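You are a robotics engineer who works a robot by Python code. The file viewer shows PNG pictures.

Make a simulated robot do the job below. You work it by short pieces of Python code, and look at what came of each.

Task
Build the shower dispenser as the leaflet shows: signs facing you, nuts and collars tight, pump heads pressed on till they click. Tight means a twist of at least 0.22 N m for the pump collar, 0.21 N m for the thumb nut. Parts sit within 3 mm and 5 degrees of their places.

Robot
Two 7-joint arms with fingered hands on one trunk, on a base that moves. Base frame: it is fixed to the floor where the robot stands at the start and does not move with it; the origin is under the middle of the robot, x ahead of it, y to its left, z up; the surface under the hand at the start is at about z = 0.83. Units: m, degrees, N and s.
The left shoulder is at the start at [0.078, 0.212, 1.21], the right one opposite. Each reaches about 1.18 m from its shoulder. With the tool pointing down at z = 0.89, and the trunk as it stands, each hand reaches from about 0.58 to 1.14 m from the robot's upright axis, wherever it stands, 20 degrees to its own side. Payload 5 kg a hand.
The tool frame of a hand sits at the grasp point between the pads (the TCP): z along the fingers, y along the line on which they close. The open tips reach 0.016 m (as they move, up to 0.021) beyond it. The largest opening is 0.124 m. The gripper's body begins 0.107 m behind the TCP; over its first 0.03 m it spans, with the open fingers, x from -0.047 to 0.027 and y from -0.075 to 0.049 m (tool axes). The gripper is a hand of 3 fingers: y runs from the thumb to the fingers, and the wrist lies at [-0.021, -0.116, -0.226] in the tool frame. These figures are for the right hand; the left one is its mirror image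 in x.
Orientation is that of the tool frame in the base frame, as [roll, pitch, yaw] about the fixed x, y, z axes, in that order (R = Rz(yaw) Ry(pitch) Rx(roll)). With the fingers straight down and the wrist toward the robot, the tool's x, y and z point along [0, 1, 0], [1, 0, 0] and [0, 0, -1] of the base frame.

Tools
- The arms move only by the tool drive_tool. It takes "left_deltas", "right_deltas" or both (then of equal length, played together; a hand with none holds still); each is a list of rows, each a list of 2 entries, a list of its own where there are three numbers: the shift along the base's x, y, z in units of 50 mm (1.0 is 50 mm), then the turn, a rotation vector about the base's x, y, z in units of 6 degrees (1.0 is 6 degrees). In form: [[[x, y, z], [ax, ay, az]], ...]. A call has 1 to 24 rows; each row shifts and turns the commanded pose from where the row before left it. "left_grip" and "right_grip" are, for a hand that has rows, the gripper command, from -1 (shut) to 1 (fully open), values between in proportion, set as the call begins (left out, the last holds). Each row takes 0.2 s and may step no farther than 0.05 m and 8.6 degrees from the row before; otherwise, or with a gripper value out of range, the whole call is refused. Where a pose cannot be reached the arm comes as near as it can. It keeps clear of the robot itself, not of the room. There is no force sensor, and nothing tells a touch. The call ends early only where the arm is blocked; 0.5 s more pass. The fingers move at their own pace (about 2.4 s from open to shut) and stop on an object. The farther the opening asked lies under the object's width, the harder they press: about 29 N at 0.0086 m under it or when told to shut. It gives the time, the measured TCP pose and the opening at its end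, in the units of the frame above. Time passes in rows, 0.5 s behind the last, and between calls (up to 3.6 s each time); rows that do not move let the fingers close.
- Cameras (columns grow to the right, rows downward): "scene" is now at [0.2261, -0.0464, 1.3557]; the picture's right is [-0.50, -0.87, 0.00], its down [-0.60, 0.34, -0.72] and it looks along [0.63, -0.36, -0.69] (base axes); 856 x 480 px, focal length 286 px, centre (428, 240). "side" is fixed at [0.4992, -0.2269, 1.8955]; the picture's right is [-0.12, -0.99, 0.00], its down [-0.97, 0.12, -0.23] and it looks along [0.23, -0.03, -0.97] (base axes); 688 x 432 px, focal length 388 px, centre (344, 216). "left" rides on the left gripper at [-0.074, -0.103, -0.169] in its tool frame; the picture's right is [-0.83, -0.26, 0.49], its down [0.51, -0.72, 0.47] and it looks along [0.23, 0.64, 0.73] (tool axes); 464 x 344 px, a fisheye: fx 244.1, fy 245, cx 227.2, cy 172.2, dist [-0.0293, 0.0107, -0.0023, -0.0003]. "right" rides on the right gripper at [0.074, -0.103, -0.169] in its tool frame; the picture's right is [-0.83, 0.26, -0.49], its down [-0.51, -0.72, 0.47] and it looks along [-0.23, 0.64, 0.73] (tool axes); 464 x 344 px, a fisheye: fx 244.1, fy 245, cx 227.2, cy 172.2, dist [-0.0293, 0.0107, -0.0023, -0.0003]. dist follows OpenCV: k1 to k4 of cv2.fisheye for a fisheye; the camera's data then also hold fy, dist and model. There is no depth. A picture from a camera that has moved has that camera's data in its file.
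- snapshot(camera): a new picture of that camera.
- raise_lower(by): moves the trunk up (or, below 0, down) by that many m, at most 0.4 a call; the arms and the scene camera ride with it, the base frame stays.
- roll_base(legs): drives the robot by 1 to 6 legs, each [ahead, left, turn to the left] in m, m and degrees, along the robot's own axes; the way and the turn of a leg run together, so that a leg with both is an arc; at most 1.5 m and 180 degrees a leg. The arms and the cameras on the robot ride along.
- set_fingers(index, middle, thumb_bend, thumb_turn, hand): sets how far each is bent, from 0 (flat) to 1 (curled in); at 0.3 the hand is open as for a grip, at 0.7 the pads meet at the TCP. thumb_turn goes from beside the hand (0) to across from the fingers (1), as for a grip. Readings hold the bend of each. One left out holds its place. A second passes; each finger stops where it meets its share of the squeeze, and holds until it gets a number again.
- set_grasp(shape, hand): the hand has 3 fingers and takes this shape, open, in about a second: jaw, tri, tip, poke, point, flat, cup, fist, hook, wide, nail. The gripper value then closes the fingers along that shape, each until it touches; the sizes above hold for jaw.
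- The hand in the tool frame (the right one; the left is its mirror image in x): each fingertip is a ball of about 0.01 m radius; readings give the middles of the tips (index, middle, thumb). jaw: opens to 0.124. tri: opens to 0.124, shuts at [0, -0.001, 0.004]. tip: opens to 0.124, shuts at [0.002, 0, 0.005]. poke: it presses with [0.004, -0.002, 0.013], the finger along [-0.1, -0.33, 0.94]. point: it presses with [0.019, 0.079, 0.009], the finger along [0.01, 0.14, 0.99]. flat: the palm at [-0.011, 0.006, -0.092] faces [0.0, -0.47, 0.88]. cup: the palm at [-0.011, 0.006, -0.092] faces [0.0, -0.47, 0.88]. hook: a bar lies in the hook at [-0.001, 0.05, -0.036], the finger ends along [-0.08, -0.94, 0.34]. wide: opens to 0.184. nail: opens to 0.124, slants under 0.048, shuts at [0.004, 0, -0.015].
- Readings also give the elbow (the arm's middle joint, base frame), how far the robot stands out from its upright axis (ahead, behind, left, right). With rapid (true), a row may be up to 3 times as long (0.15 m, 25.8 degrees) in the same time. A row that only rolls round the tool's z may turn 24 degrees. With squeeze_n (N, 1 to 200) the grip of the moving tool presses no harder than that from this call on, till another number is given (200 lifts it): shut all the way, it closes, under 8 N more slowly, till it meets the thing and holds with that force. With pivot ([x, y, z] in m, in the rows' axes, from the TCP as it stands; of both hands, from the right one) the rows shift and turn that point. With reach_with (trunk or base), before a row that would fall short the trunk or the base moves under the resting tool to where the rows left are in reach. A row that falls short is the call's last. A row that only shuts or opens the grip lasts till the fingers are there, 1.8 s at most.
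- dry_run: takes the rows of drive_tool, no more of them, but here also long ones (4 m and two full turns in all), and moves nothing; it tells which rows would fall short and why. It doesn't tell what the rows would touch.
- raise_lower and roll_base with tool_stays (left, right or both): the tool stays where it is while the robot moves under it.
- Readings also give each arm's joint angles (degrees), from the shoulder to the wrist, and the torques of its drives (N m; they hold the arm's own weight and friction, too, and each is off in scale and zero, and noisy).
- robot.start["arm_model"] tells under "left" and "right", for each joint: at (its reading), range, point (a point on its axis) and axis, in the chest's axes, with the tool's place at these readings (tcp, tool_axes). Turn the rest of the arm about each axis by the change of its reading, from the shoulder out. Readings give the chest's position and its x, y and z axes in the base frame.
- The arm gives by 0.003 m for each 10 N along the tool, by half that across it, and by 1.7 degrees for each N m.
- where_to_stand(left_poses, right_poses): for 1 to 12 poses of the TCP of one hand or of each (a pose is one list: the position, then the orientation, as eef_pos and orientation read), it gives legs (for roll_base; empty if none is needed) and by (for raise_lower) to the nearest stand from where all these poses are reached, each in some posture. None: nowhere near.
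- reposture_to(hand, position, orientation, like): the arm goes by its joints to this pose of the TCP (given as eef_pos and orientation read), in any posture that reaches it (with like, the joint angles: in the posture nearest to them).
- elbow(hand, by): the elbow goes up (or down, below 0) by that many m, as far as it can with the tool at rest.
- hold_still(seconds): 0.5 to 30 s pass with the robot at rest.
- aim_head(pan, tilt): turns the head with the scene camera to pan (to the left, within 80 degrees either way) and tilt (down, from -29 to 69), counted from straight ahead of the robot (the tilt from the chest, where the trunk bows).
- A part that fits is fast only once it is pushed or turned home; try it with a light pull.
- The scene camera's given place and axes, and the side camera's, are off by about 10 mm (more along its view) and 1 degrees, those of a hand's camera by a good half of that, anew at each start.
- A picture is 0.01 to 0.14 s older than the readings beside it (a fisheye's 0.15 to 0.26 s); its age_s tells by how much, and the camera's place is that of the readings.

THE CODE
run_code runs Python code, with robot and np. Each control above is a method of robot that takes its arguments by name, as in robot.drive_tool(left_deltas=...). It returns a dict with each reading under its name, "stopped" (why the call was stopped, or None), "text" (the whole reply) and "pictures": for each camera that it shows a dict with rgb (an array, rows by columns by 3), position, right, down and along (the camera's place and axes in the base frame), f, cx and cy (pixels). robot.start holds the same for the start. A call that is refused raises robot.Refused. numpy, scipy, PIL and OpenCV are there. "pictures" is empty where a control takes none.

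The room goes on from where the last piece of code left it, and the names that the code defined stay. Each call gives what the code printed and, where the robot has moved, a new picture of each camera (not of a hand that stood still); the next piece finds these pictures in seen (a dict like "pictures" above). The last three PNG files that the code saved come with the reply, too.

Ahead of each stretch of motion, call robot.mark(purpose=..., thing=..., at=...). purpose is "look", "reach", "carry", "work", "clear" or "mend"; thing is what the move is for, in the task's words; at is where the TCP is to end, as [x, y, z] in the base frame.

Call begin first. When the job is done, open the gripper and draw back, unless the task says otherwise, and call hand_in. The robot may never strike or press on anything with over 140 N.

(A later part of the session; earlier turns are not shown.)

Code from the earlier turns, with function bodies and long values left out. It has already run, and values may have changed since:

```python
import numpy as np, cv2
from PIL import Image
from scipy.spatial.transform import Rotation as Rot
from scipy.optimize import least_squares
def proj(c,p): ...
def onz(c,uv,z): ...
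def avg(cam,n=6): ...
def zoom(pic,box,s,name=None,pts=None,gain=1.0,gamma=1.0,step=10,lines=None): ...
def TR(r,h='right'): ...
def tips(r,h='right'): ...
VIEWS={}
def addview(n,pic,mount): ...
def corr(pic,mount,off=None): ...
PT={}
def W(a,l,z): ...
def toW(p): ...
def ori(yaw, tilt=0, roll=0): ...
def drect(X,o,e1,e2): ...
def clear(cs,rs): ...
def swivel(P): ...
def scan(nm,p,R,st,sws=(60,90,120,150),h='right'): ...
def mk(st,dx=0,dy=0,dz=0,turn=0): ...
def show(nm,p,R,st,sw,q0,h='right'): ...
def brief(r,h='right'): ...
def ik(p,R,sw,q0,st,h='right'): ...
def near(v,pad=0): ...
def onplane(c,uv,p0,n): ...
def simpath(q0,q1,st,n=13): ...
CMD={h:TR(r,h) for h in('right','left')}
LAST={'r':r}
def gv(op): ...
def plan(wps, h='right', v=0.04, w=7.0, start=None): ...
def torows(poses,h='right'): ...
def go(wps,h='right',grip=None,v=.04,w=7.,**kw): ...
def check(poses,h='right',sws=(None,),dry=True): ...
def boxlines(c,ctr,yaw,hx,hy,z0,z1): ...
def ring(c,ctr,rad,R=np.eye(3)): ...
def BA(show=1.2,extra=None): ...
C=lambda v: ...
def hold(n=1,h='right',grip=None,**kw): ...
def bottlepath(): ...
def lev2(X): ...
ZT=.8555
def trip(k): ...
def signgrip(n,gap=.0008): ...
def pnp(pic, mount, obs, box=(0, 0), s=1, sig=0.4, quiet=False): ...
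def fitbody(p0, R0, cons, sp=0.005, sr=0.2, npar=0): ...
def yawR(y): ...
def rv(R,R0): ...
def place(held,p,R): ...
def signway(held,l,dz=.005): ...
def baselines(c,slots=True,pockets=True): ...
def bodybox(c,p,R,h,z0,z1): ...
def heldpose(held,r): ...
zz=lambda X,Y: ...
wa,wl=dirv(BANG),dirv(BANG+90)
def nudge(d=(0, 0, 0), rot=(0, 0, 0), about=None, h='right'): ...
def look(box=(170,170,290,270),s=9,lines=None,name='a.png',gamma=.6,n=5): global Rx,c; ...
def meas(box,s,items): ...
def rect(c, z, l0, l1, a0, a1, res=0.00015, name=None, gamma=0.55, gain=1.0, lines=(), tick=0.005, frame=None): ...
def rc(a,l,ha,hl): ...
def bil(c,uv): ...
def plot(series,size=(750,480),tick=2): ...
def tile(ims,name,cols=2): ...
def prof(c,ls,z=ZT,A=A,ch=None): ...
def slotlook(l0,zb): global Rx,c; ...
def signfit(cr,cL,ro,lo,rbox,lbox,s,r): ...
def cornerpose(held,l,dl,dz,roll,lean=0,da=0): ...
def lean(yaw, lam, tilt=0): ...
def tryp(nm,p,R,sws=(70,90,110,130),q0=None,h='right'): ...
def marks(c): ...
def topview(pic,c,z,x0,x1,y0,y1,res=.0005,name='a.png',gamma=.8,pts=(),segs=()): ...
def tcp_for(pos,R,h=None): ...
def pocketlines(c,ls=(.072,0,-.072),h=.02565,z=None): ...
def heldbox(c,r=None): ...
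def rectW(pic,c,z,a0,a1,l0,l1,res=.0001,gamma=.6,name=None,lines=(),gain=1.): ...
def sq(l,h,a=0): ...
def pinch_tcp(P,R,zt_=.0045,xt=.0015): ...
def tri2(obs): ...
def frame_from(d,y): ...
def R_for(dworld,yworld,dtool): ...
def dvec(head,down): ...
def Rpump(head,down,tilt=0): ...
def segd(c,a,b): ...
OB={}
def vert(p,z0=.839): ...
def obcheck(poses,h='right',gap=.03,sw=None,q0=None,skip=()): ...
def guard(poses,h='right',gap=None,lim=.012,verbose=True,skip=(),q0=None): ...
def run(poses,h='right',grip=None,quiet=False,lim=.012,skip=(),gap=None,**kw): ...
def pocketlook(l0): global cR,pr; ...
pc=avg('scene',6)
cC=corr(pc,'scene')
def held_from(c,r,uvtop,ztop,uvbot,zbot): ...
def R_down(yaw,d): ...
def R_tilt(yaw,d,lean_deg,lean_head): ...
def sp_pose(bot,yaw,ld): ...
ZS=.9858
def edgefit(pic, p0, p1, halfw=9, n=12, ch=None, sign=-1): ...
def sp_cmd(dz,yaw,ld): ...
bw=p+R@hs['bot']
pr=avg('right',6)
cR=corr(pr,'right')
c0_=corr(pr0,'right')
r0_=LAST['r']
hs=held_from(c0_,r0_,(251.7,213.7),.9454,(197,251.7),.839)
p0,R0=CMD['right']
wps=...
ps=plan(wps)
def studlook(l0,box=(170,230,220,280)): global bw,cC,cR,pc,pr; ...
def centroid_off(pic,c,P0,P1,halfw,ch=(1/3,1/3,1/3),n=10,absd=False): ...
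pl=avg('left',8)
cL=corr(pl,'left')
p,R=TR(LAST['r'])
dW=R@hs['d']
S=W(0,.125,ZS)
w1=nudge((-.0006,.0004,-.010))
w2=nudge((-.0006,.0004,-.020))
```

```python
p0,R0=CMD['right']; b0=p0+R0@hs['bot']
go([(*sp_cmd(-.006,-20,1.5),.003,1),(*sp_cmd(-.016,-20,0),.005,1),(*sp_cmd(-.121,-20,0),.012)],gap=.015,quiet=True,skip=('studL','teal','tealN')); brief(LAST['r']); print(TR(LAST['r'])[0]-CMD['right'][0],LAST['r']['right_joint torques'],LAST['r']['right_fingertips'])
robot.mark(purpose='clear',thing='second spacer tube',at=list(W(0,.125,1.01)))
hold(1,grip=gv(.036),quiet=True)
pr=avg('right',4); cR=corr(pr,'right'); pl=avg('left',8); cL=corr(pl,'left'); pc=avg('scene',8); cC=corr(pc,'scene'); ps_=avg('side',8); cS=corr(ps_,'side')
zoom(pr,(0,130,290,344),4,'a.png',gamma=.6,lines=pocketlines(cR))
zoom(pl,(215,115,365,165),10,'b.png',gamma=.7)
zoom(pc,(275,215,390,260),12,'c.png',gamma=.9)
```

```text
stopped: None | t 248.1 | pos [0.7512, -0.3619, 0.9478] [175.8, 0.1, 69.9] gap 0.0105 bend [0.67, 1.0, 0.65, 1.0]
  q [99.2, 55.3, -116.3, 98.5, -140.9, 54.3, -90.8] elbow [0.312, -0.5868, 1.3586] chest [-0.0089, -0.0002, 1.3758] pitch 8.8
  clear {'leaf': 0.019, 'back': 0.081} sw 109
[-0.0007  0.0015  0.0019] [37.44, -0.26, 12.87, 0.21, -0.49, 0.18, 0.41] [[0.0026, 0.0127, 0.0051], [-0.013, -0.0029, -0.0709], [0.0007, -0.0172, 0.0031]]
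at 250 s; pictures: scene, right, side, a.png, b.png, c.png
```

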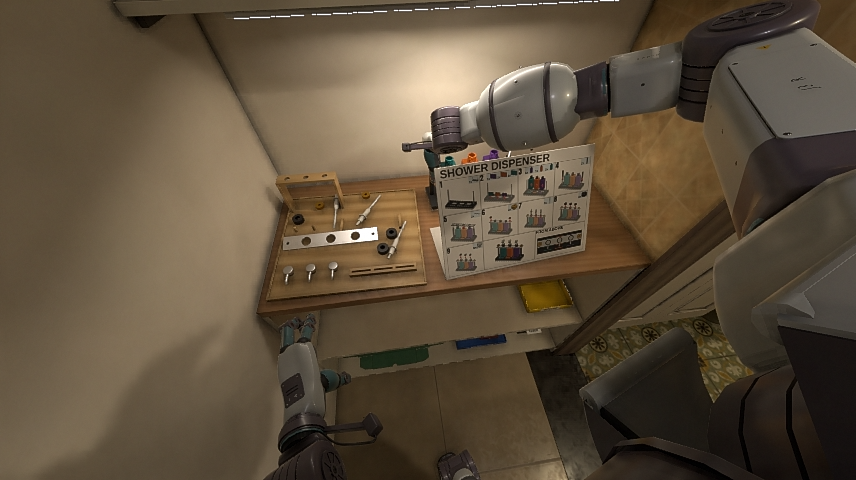

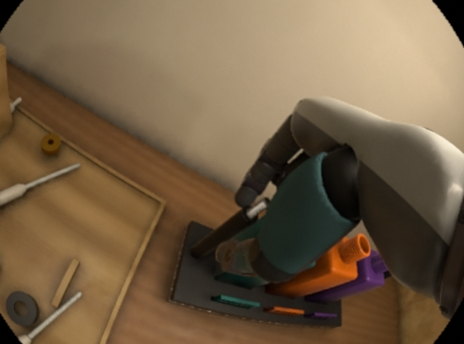

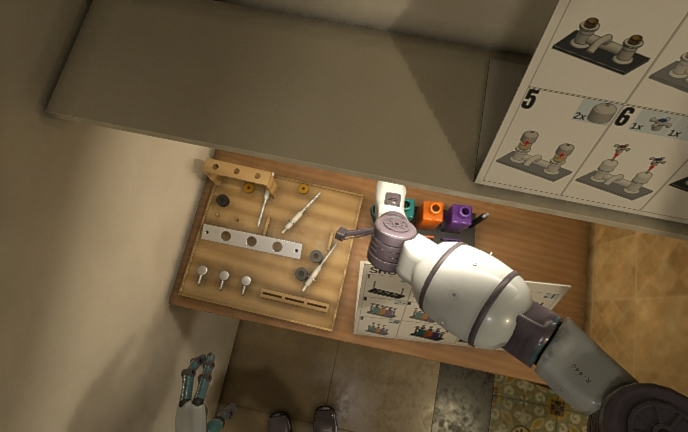

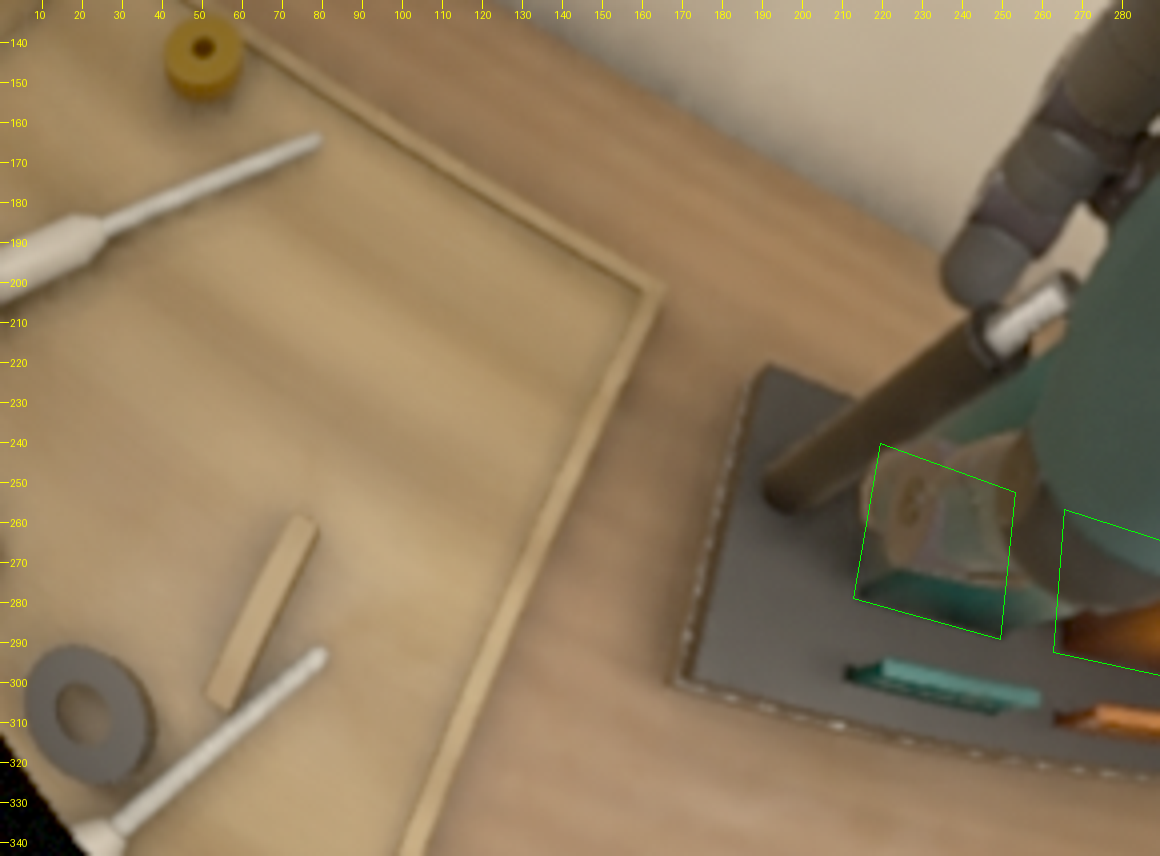

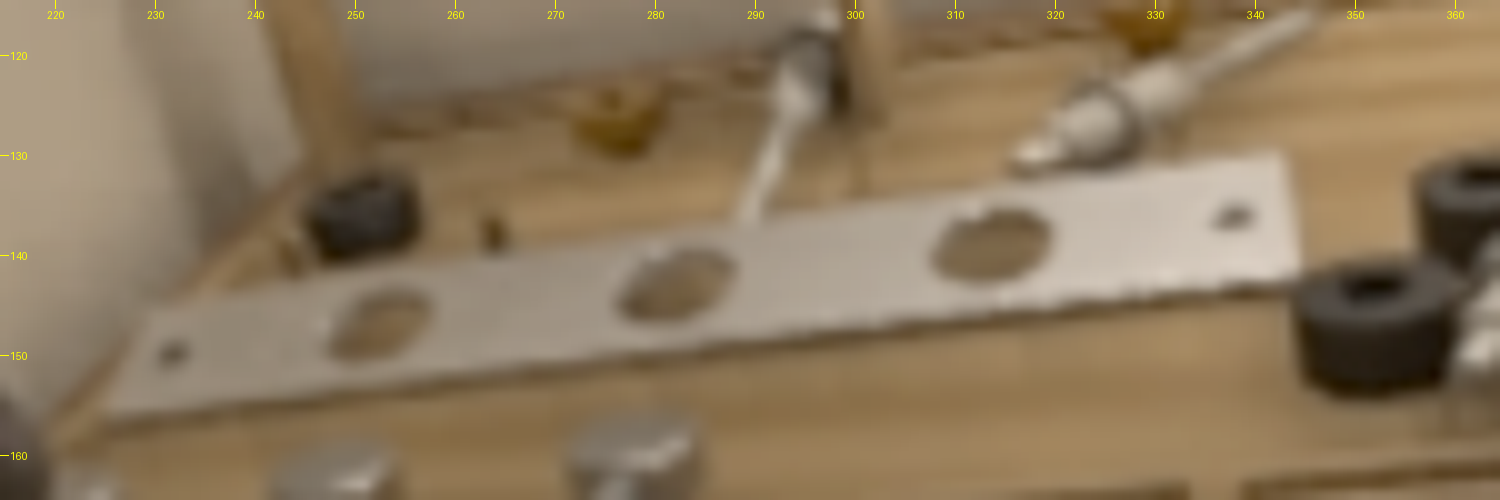

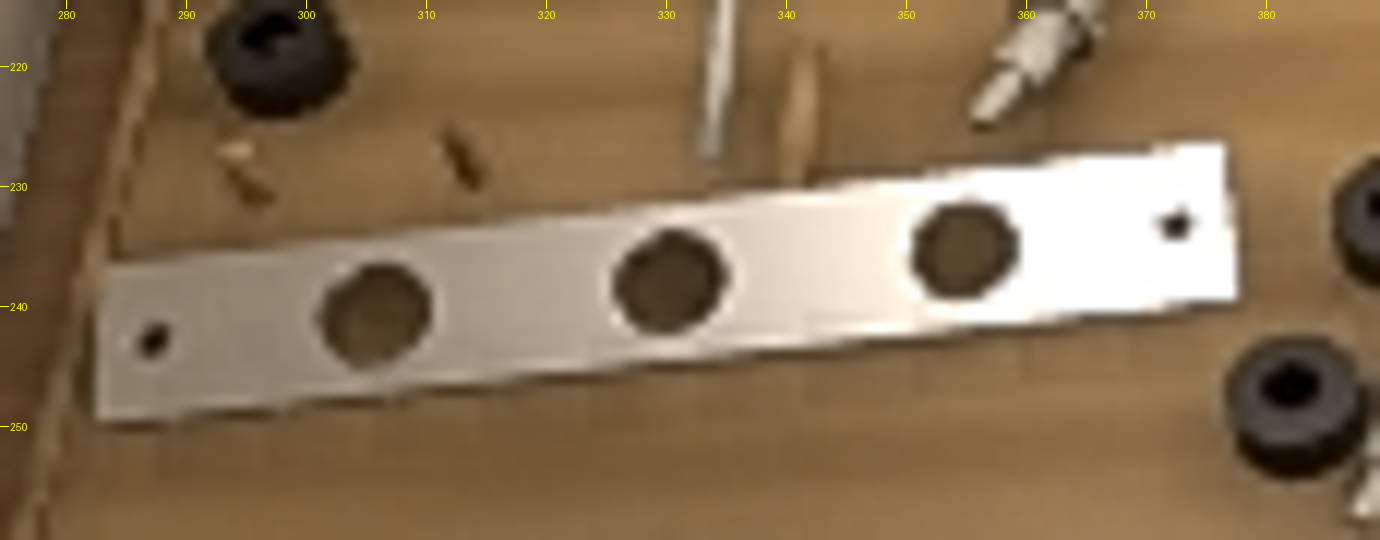

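```python
v=VIEWS['R8'][0]
zoom(v,(250,235,360,344),9,'a.png',gamma=.6)
print([ (k,VIEWS[k][1]) for k in VIEWS])
# leaflet, rectified from the scene views
def leafrect(pic,c,name,u0=0,u1=1,v0=0,v1=1,res=.0003):
    TL,TRr,BL=PT['leaf TL'],PT['leaf TR'],PT['leaf BL']
    Wd=np.linalg.norm(TRr-TL); Ht=np.linalg.norm(BL-TL)
    us=np.arange(u0,u1,res/Wd); vs=np.arange(v0,v1,res/Ht)
    gu=np.linspace(u0,u1,21); gv_=np.linspace(v0,v1,21)
    G=np.array([[proj(c,TL+(TRr-TL)*a+(BL-TL)*b) for a in gu] for b in gv_])
    from scipy.interpolate import RectBivariateSpline as RB
    mu=RB(gv_,gu,G[...,0])(vs,us).astype(np.float32); mv=RB(gv_,gu,G[...,1])(vs,us).astype(np.float32)
    img=cv2.remap(np.asarray(pic['rgb'],np.float32),mu,mv,cv2.INTER_LANCZOS4)
    im=Image.fromarray(np.clip(img*1.3,0,255).astype(np.uint8))
    if name: im.save(name)
    return im
leafrect(VIEWS['S0'][0],C('S0'),'b.png')
leafrect(VIEWS['R0'][0],C('R0'),'c.png')
```

```text
[('S0', 'scene'), ('S1', 'scene'), ('D0', 'side'), ('R0', 'right'), ('S2', 'scene'), ('S3', 'scene'), ('R1', 'right'), ('L1', 'left'), ('R2', 'right'), ('L2', 'left'), ('D1', 'side'), ('R3', 'right'), ('R4', 'right'), ('R5', 'right'), ('R6', 'right'), ('R7', 'right'), ('R8', 'right'), ('R9', 'right'), ('R10', 'right')]
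at 250 s; pictures: a.png, b.png, c.png
```

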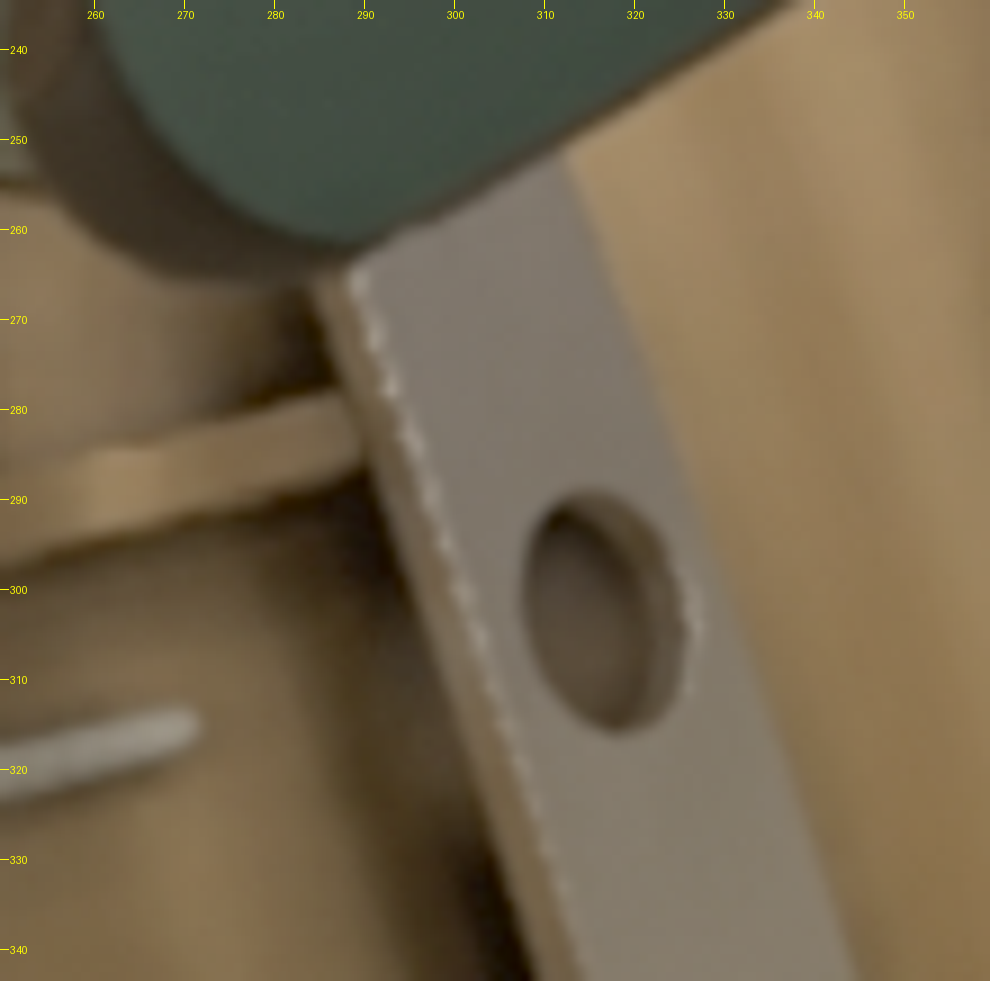

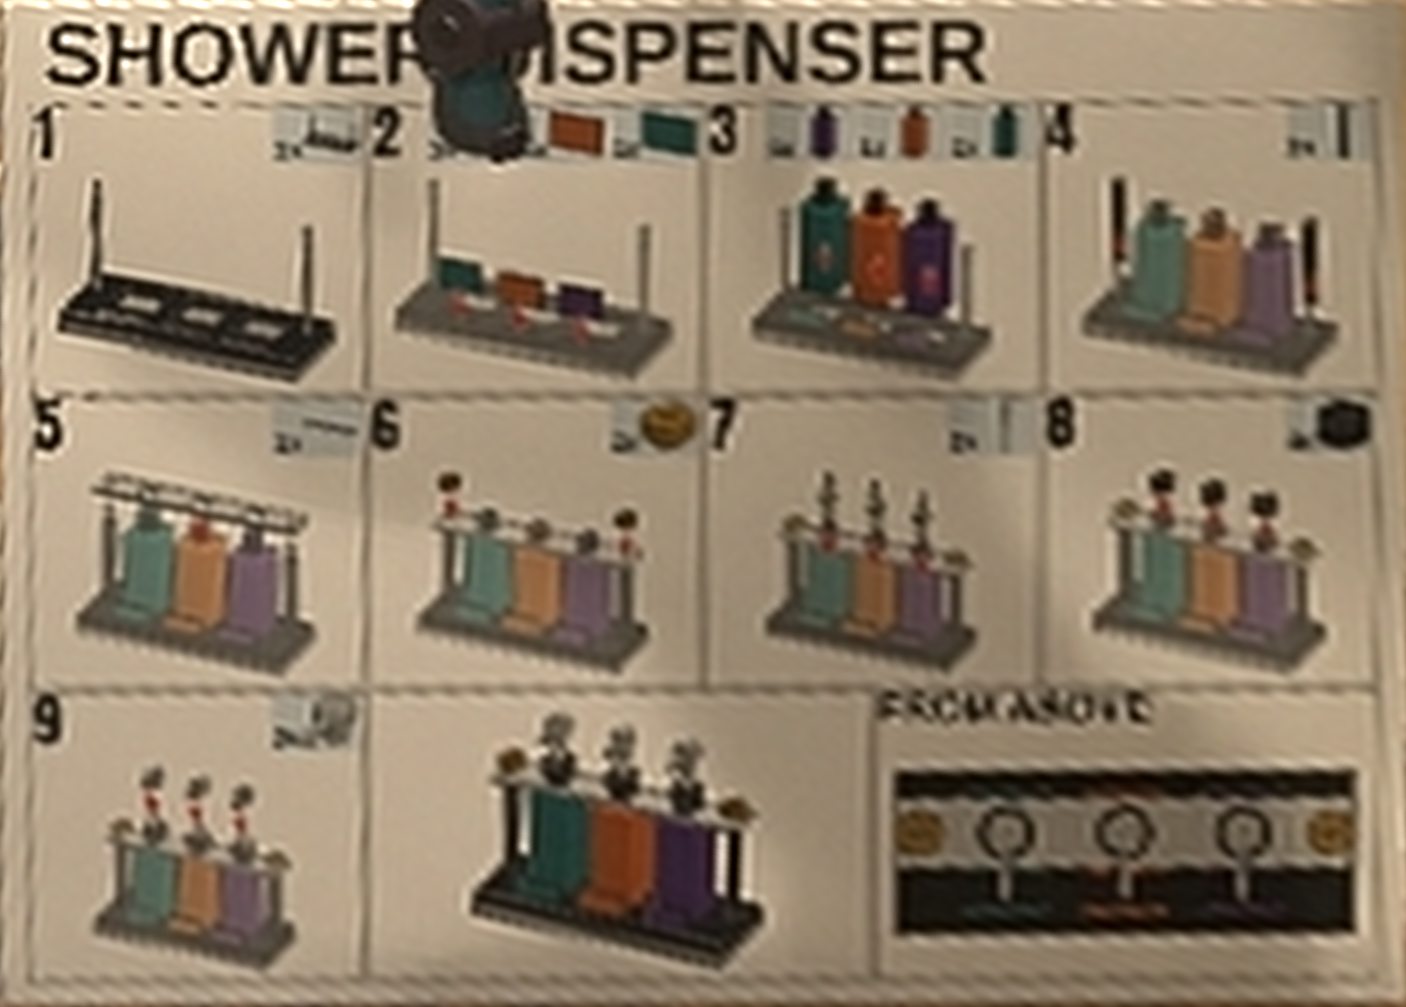

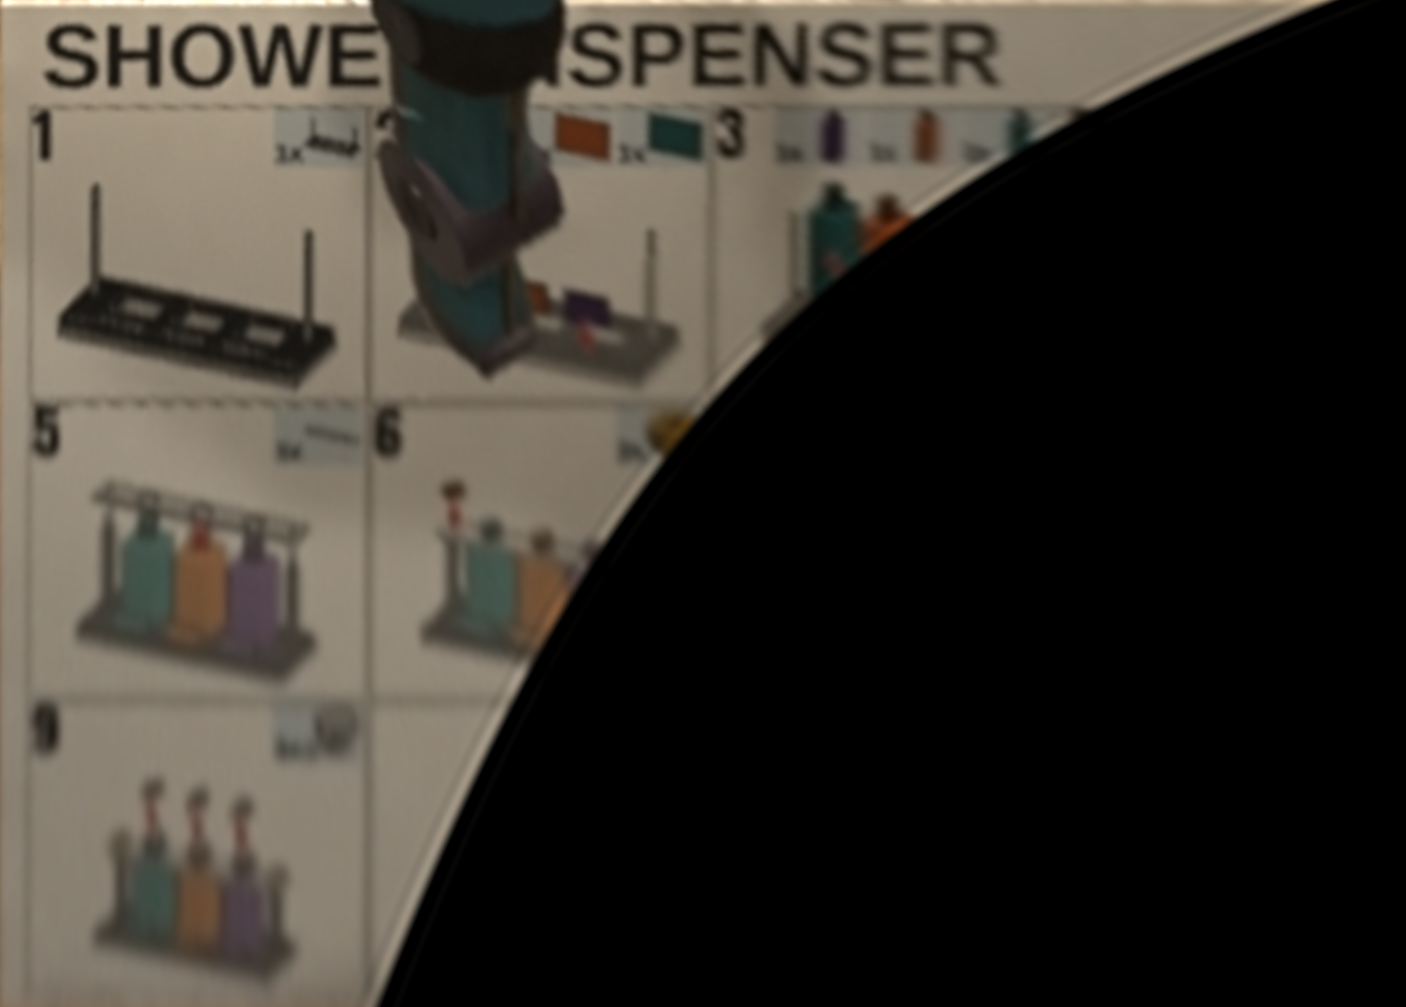

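```python
OB['studL']=(*vert(W(0,.125,.986)),.004)
pm=PT['plate h2']; PY=np.degrees(np.arctan2(*(PT['plate hL']-PT['plate hR'])[1::-1]))-90; print(PY)
Rpl=ori(PY,1.5)
robot.mark(purpose='reach',thing='top plate',at=[pm[0],pm[1],.855])
p0,R0=CMD['right']
wps=[(p0+[0,0,.04]+.004*wl,R0,.025),(W(-.02,.2,1.0),R0,.04),(np.array([pm[0]+.002,pm[1]-.03,.94]),Rpl,.045),(np.array([pm[0]+.002,pm[1]+.004,.905]),Rpl,.03)]
run(plan(wps),skip=('studL',))
r=robot.set_grasp(shape='jaw',hand='right'); LAST['r']=r
pr=avg('right',8); cR=corr(pr,'right')
L_=[ring(cR,PT['plate '+k],rr) for k,rr in (('hL',.0042),('h1',.014),('h2',.014),('h3',.014),('hR',.0042))]
zoom(pr,(50,140,350,330),5,'a.png',lines=L_,gamma=.7)
```

```text
-18.52279519223181
guard n 13 q [92, 23, -112, 95, -139, 74, -72] err 0.0 {'leaf': (0.024, 0), 'tealN': (0.044, 0)}
stopped: None | t 252.9 | pos [0.7209, -0.0023, 0.907] [178.6, 0.2, 71.1] gap 0.0382 bend [0.58, 0.93, 0.58, 1.0]
  q [92.7, 22.3, -111.9, 94.6, -138.2, 74.4, -72.1] elbow [0.4617, -0.3631, 1.3094] chest [-0.0092, -0.0, 1.3759] pitch 8.8
  clear {'left': 0.074} sw 104
  off cmd mm [-1.2  1.9  2. ] deg [-0.16  0.16 -0.38]
at 254 s; pictures: scene, right, side, a.png
```

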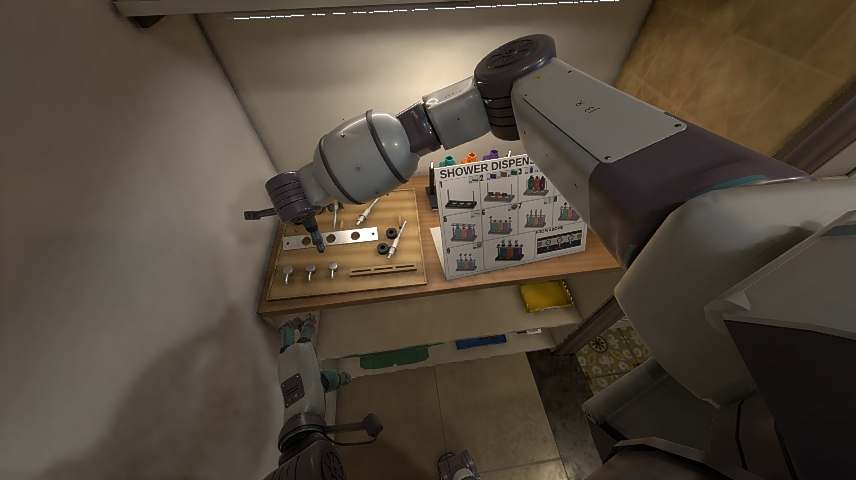

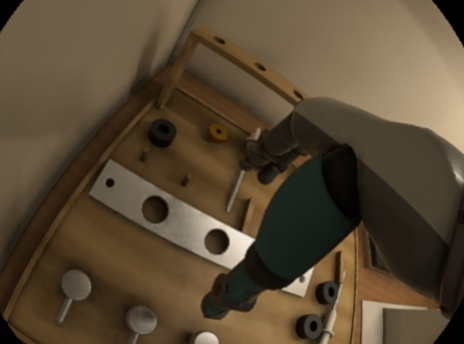

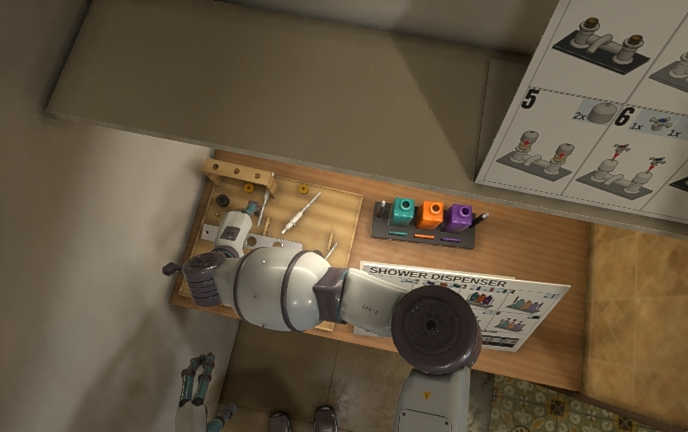

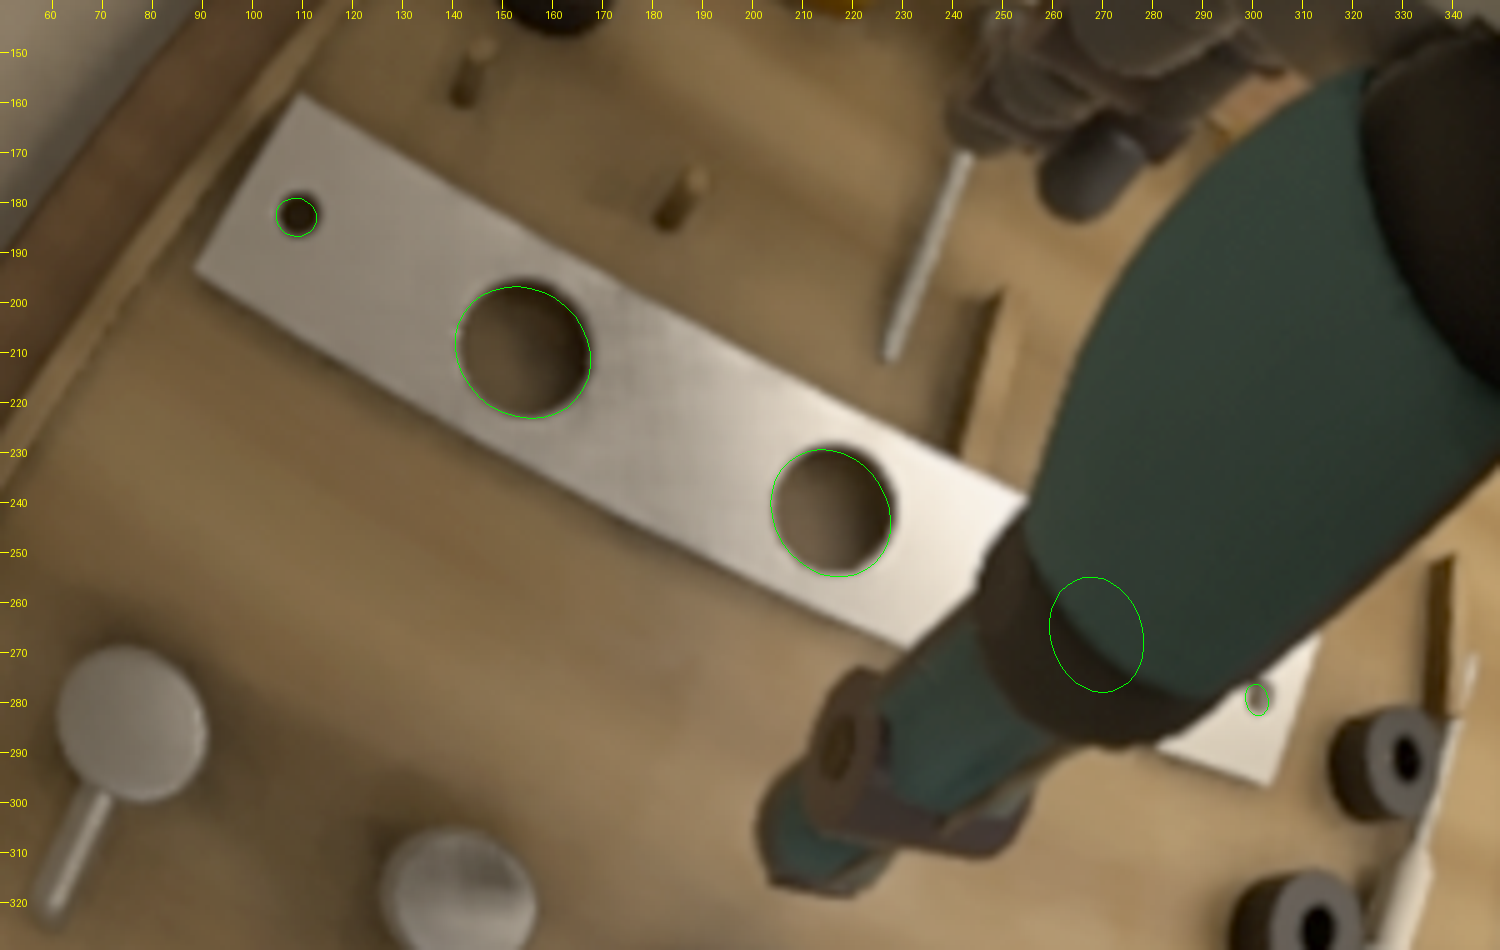

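```python
addview('R11',pr,'right')
hL=onz(cR,(109.4,182.5),.85); h1=onz(cR,(154.5,209.2),.85); h2=onz(cR,(216.2,241.6),.85); hR=onz(cR,(301.2,279),.85)
print(hL,h1,h2,hR,np.linalg.norm(hL-hR),np.degrees(np.arctan2(*(hL-hR)[1::-1]))-90)
print('width',np.linalg.norm(onz(cR,(109.5,158),.85)-onz(cR,(88.3,193.3),.85)))
pm=(hL+hR)/2; pm=(pm+h2)/2
g=np.array([pm[0],pm[1],.8552])+.004*Rpl[:,0]+.001*Rpl[:,1]+np.array([.0014,-.0015,-.001])
ps=plan([(g+[0,0,.02],Rpl,.005),(g,Rpl,.007)])
run(ps,grip=gv(.057),squeeze_n=20)
tp_=tips(LAST['r']); print(np.round(tp_,4), np.round((tp_-pm)@ori(PY),4))
pr=avg('right',6); cR=corr(pr,'right'); pl=avg('left',6); cL=corr(pl,'left')
L_=[ring(cR,x,rr) for x,rr in ((hL,.0048),(h1,.0143),(h2,.0143),(hR,.0048))]
zoom(pr,(150,150,350,300),7,'a.png',lines=L_,gamma=.6,pts=[proj(cR,x) for x in tp_])
zoom(pl,(250,115,320,170),14,'b.png',gamma=.7,pts=[proj(cL,x) for x in tp_])
```

```text
[0.7603 0.1095 0.85  ] [0.7434 0.0597 0.85  ] [ 0.7205 -0.0085  0.85  ] [ 0.6811 -0.127   0.85  ] 0.24939363250194832 -18.514919493410602
width 0.046400954533440904
guard n 11 q [89, 21, -114, 91, -142, 71, -71] err 0.0 {}
stopped: None | t 256.6 | pos [0.7225, -0.0049, 0.8554] [178.6, 0.2, 71.1] gap 0.0577 bend [0.52, 0.52, 0.51, 1.0]
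  q [89.1, 21.1, -113.3, 90.9, -141.3, 71.6, -70.9] elbow [0.4564, -0.3542, 1.2809] chest [-0.009, -0.0, 1.3758] pitch 8.8
  clear {'leaf': 0.088, 'left': 0.076, 'top': 0.065} sw 104
  off cmd mm [-1.7  1.7  1.2] deg [-0.16  0.16 -0.38]
[[ 0.7612 -0.0094  0.8517]
 [ 0.7541 -0.0313  0.8516]
 [ 0.686   0.0075  0.8513]] [[ 0.0122  0.0388 -0.0017]
 [-0.0108  0.039  -0.0016]
 [ 0.0043 -0.0379 -0.0013]]
at 257 s; pictures: scene, right, side, a.png, b.png
```

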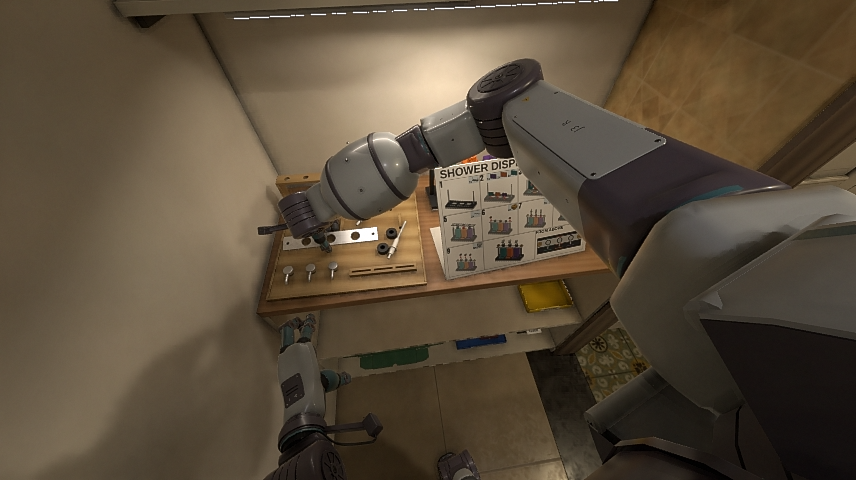

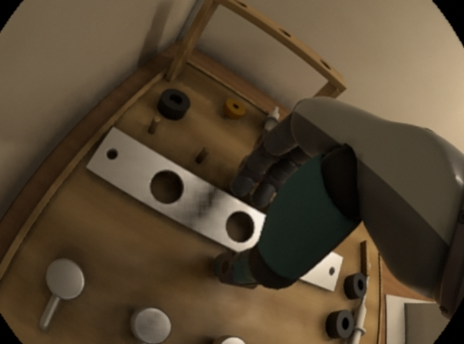

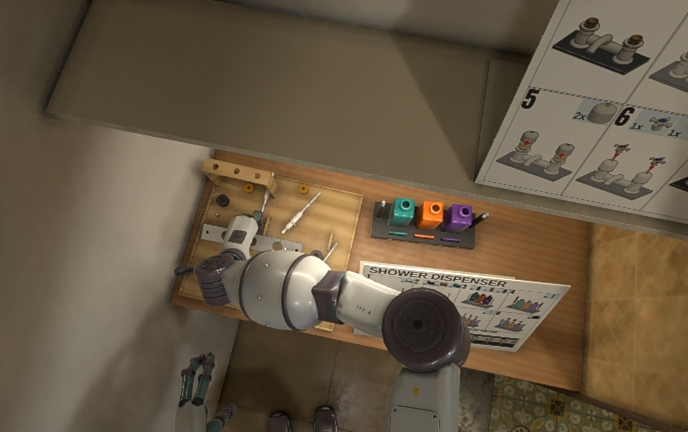

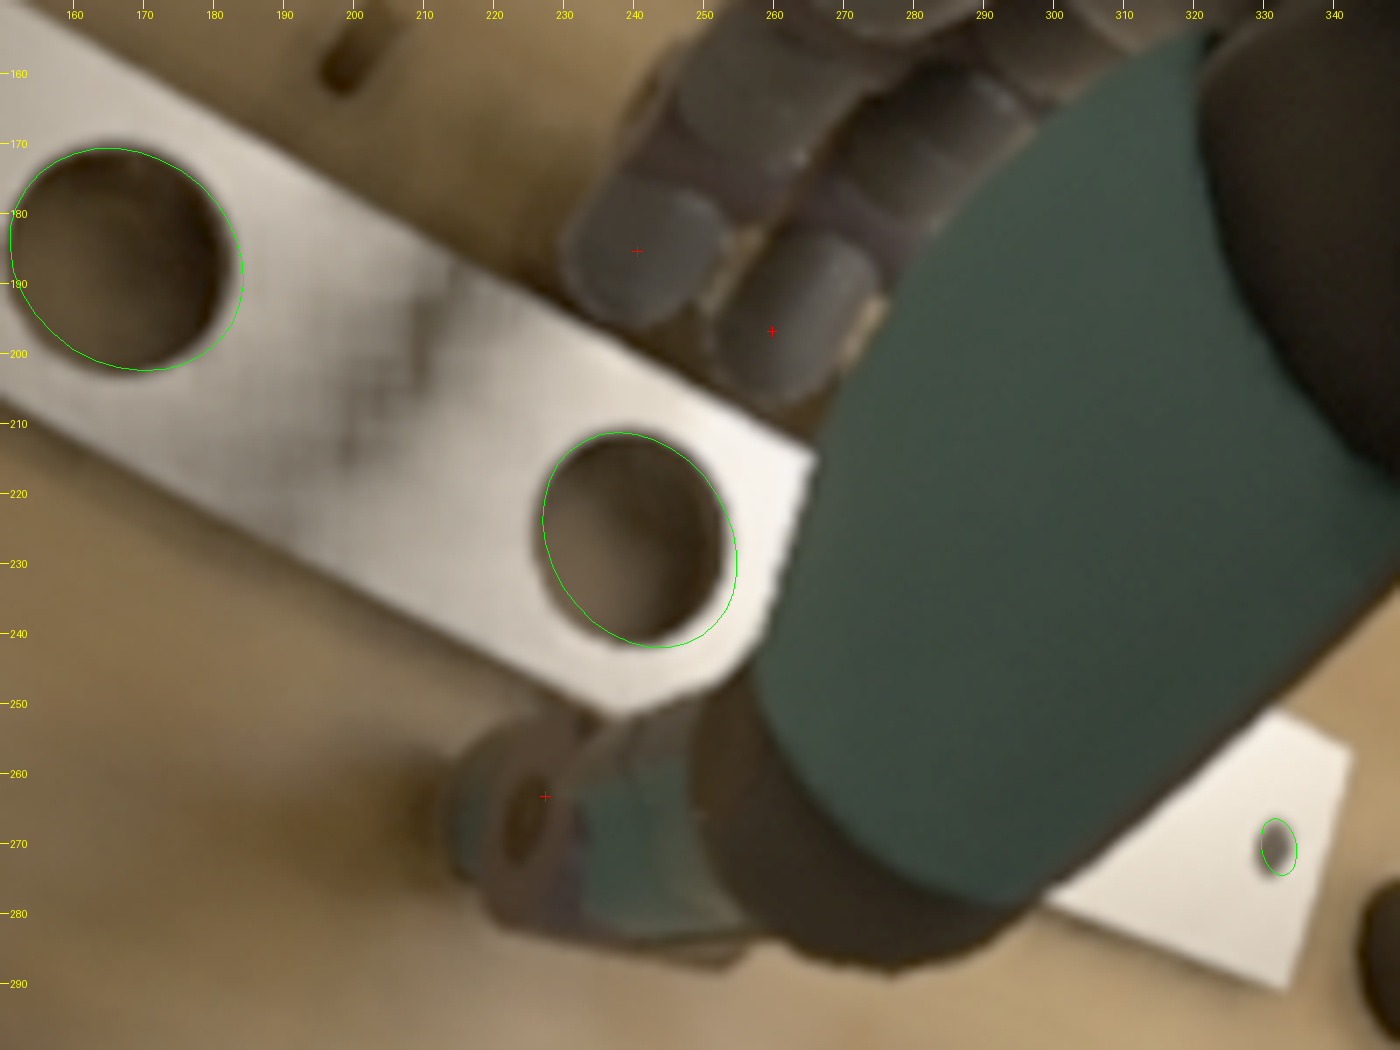

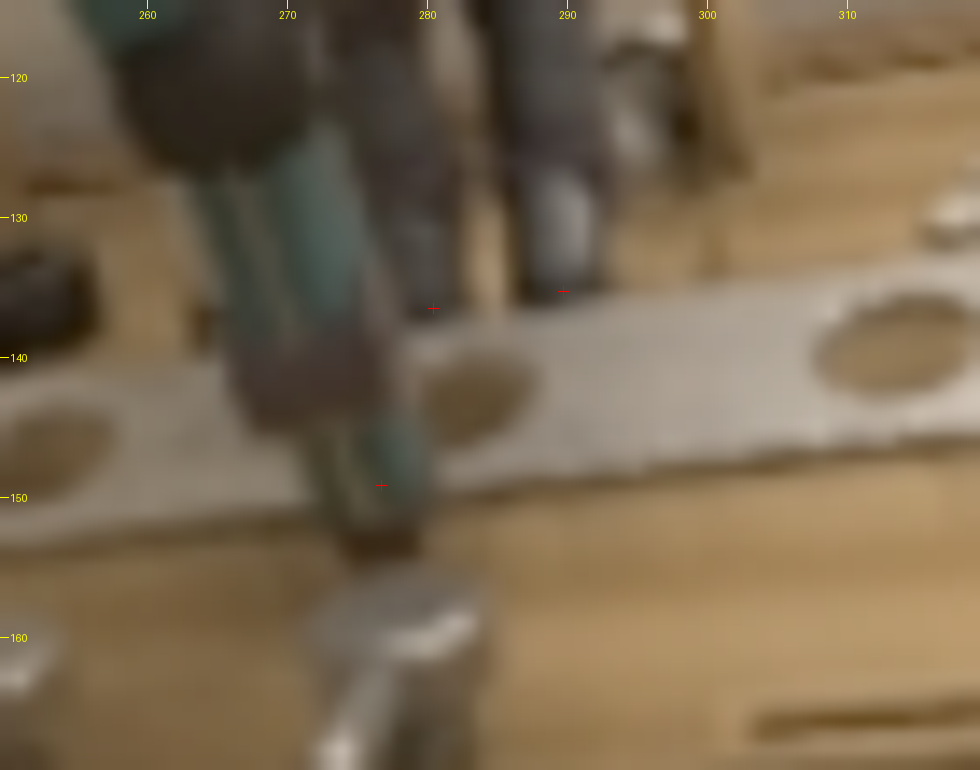

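```python
go([(*nudge((0,0,-.003)),.003)],quiet=True); print(TR(LAST['r'])[0],TR(LAST['r'])[0]-CMD['right'][0],LAST['r']['right_joint torques'])
hold(1,grip=-1,squeeze_n=18)
tp_=tips(LAST['r']); print(np.round((tp_-pm)@ori(PY),4),LAST['r']['right_fingertips'])
pr=avg('right',6); cR=corr(pr,'right')
L_=[ring(cR,x,rr) for x,rr in ((hL,.0048),(h1,.0143),(h2,.0143),(hR,.0048))]
zoom(pr,(80,120,350,300),5,'a.png',lines=L_,gamma=.6,pts=[proj(cR,x) for x in tp_]); prP0=pr; rP0=LAST['r']
```

```text
[ 0.7239 -0.0046  0.8552] [-0.0003  0.002   0.004 ] [39.97, -0.53, 11.13, -0.43, -0.5, 0.59, 0.32]
stopped: None | t 259.2 | pos [0.7218, -0.004, 0.8551] [179.0, 0.0, 71.1] gap 0.0361 bend [0.61, 0.59, 0.58, 1.0]
  q [88.9, 21.1, -113.3, 90.8, -141.1, 71.3, -71.0] elbow [0.4564, -0.3542, 1.2809] chest [-0.009, -0.0003, 1.3736] pitch 8.8
  clear {'leaf': 0.086, 'left': 0.076, 'top': 0.06} sw 104
  off cmd mm [-2.4  2.6  3.9] deg [ 0.16  0.47 -0.38]
[[ 0.0118  0.0248 -0.0009]
 [-0.0101  0.0265 -0.0013]
 [ 0.0048 -0.0274 -0.0022]] [[0.0072, 0.025, 0.0046], [-0.0147, 0.0268, 0.0043], [-0.0001, -0.0271, 0.0024]]
at 259 s; pictures: scene, right, side, a.png
```

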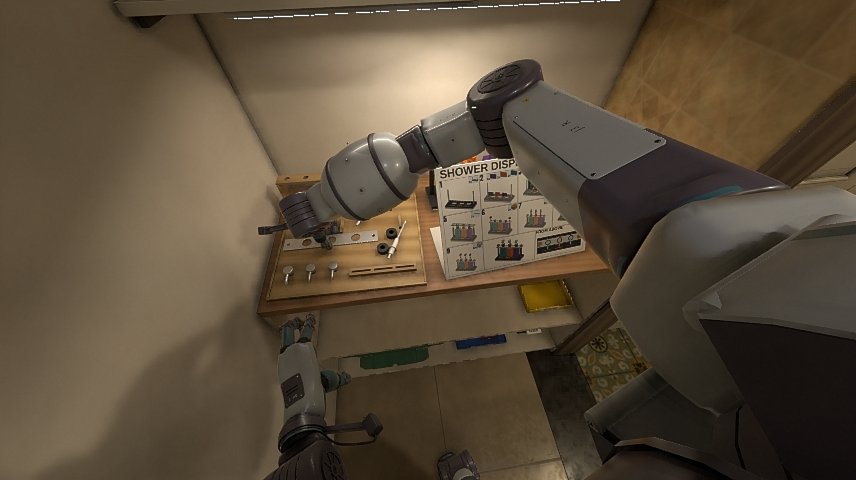

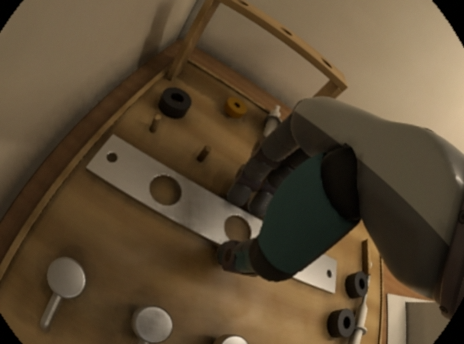

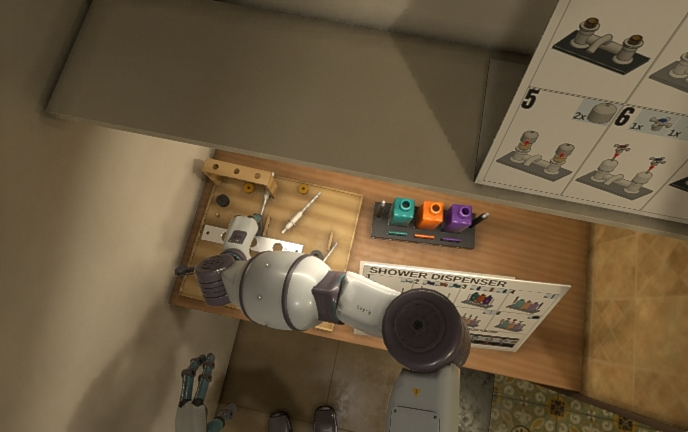

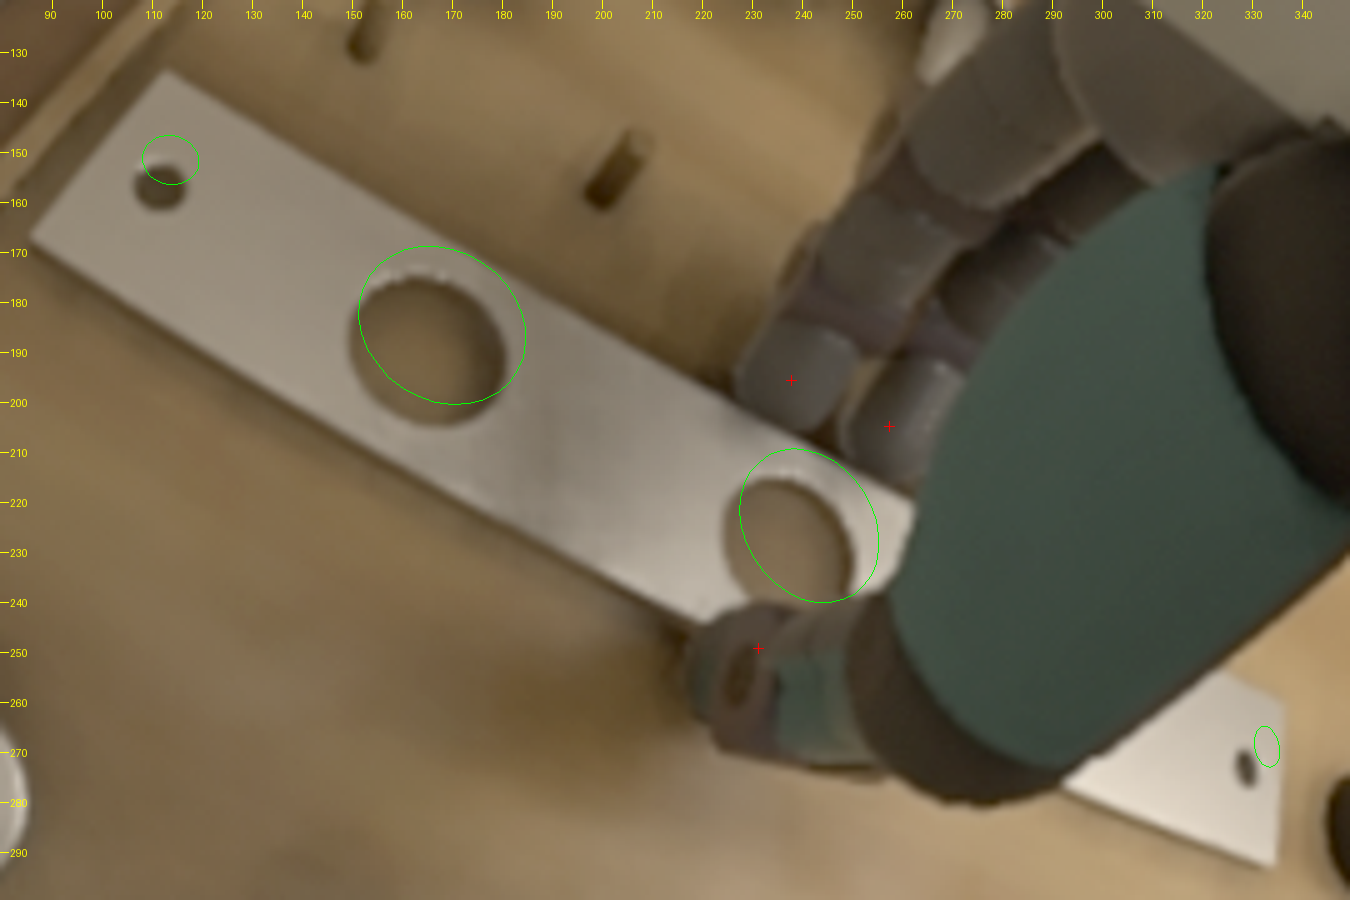

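```python
pl=avg('left',8); cL=corr(pl,'left'); pc=avg('scene',8); cC=corr(pc,'scene')
PLM={'hL':(0,.125),'h1':(0,.072),'h2':(0,0),'h3':(0,-.072),'hR':(0,-.125),'BL':(.023,.139),'FL':(-.023,.139),'BR':(.023,-.139),'FR':(-.023,-.139)}
def fitplate(obs,p0,R0,free=False):
    def f(x):
        R=Rot.from_rotvec(x[3:6]).as_matrix()@R0; out=[]
        for c_,k,uv in obs:
            m=np.array([*PLM[k],0.])
            if free and k[0] in 'BF': m=m*[1+x[6],1+x[7],1]
            out+=list(np.array(proj(c_,p0+x[:3]+R@m))-uv)
        return np.r_[out,x[6:]*.1]
    s=least_squares(f,np.zeros(8),x_scale=.001)
    R=Rot.from_rotvec(s.x[3:6]).as_matrix()@R0
    print('res',np.round(s.fun[:-2],1),'size',np.round([.023*(1+s.x[6]),.139*(1+s.x[7])],4))
    return p0+s.x[:3],R
def prpl(p,R,yaw0):
    print('centre',np.round(p,4),'yaw %.2f'%(np.degrees(np.arctan2(R[1,1],R[0,1]))-90-yaw0),'back edge up %.1f'%np.degrees(np.arcsin(R[2,0])),'left end up %.2f'%np.degrees(np.arcsin(R[2,1])))
c11=C('R11')
pp,Rp_=fitplate([(c11,'hL',(109.4,182.5)),(c11,'h1',(154.5,209.2)),(c11,'h2',(216.2,241.6)),(c11,'hR',(301.2,279)),(c11,'BL',(109.5,158)),(c11,'FL',(88.3,193.3)),(c11,'FR',(303.3,296.8))],pm,yawR(PY),True); prpl(pp,Rp_,0)
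pp,Rp_=fitplate([(cR,'hL',(111.5,156.3)),(cR,'h1',(165,188.5)),(cR,'hR',(328.6,273)),(cR,'BL',(112.8,133.2)),(cR,'FL',(85,166.5)),(cR,'FR',(334.8,293)),(cR,'BR',(336.5,260.5))],pm,yawR(PY),True); prpl(pp,Rp_,0)
print(np.round((tp_-pp)@Rp_,4))
zoom(pl,(215,115,365,165),10,'b.png',gamma=.7)
zoom(pc,(275,215,390,260),12,'c.png',gamma=.9)
```

```text
res [ 0.1 -0.2  0.2 -0.2  0.1 -0.3  0.1  0.1 -0.2  0.3 -0.2  0.1 -0.2  0.1] size [0.021  0.1385]
centre [ 0.7211 -0.0089  0.8493] yaw -18.71 back edge up 17.5 left end up -0.26
res [ 0.1  0.1 -0.   0.2  0.3  0.2 -0.2 -0.   0.1 -0.3 -0.2  0.2 -0.1 -0.4] size [0.0212 0.1381]
centre [ 0.7186 -0.0076  0.8436] yaw -19.26 back edge up -0.7 left end up -0.36
[[ 0.0267  0.0117  0.0078]
 [ 0.0287 -0.0101  0.008 ]
 [-0.0254  0.0041  0.0084]]
at 259 s; pictures: b.png, c.png
```

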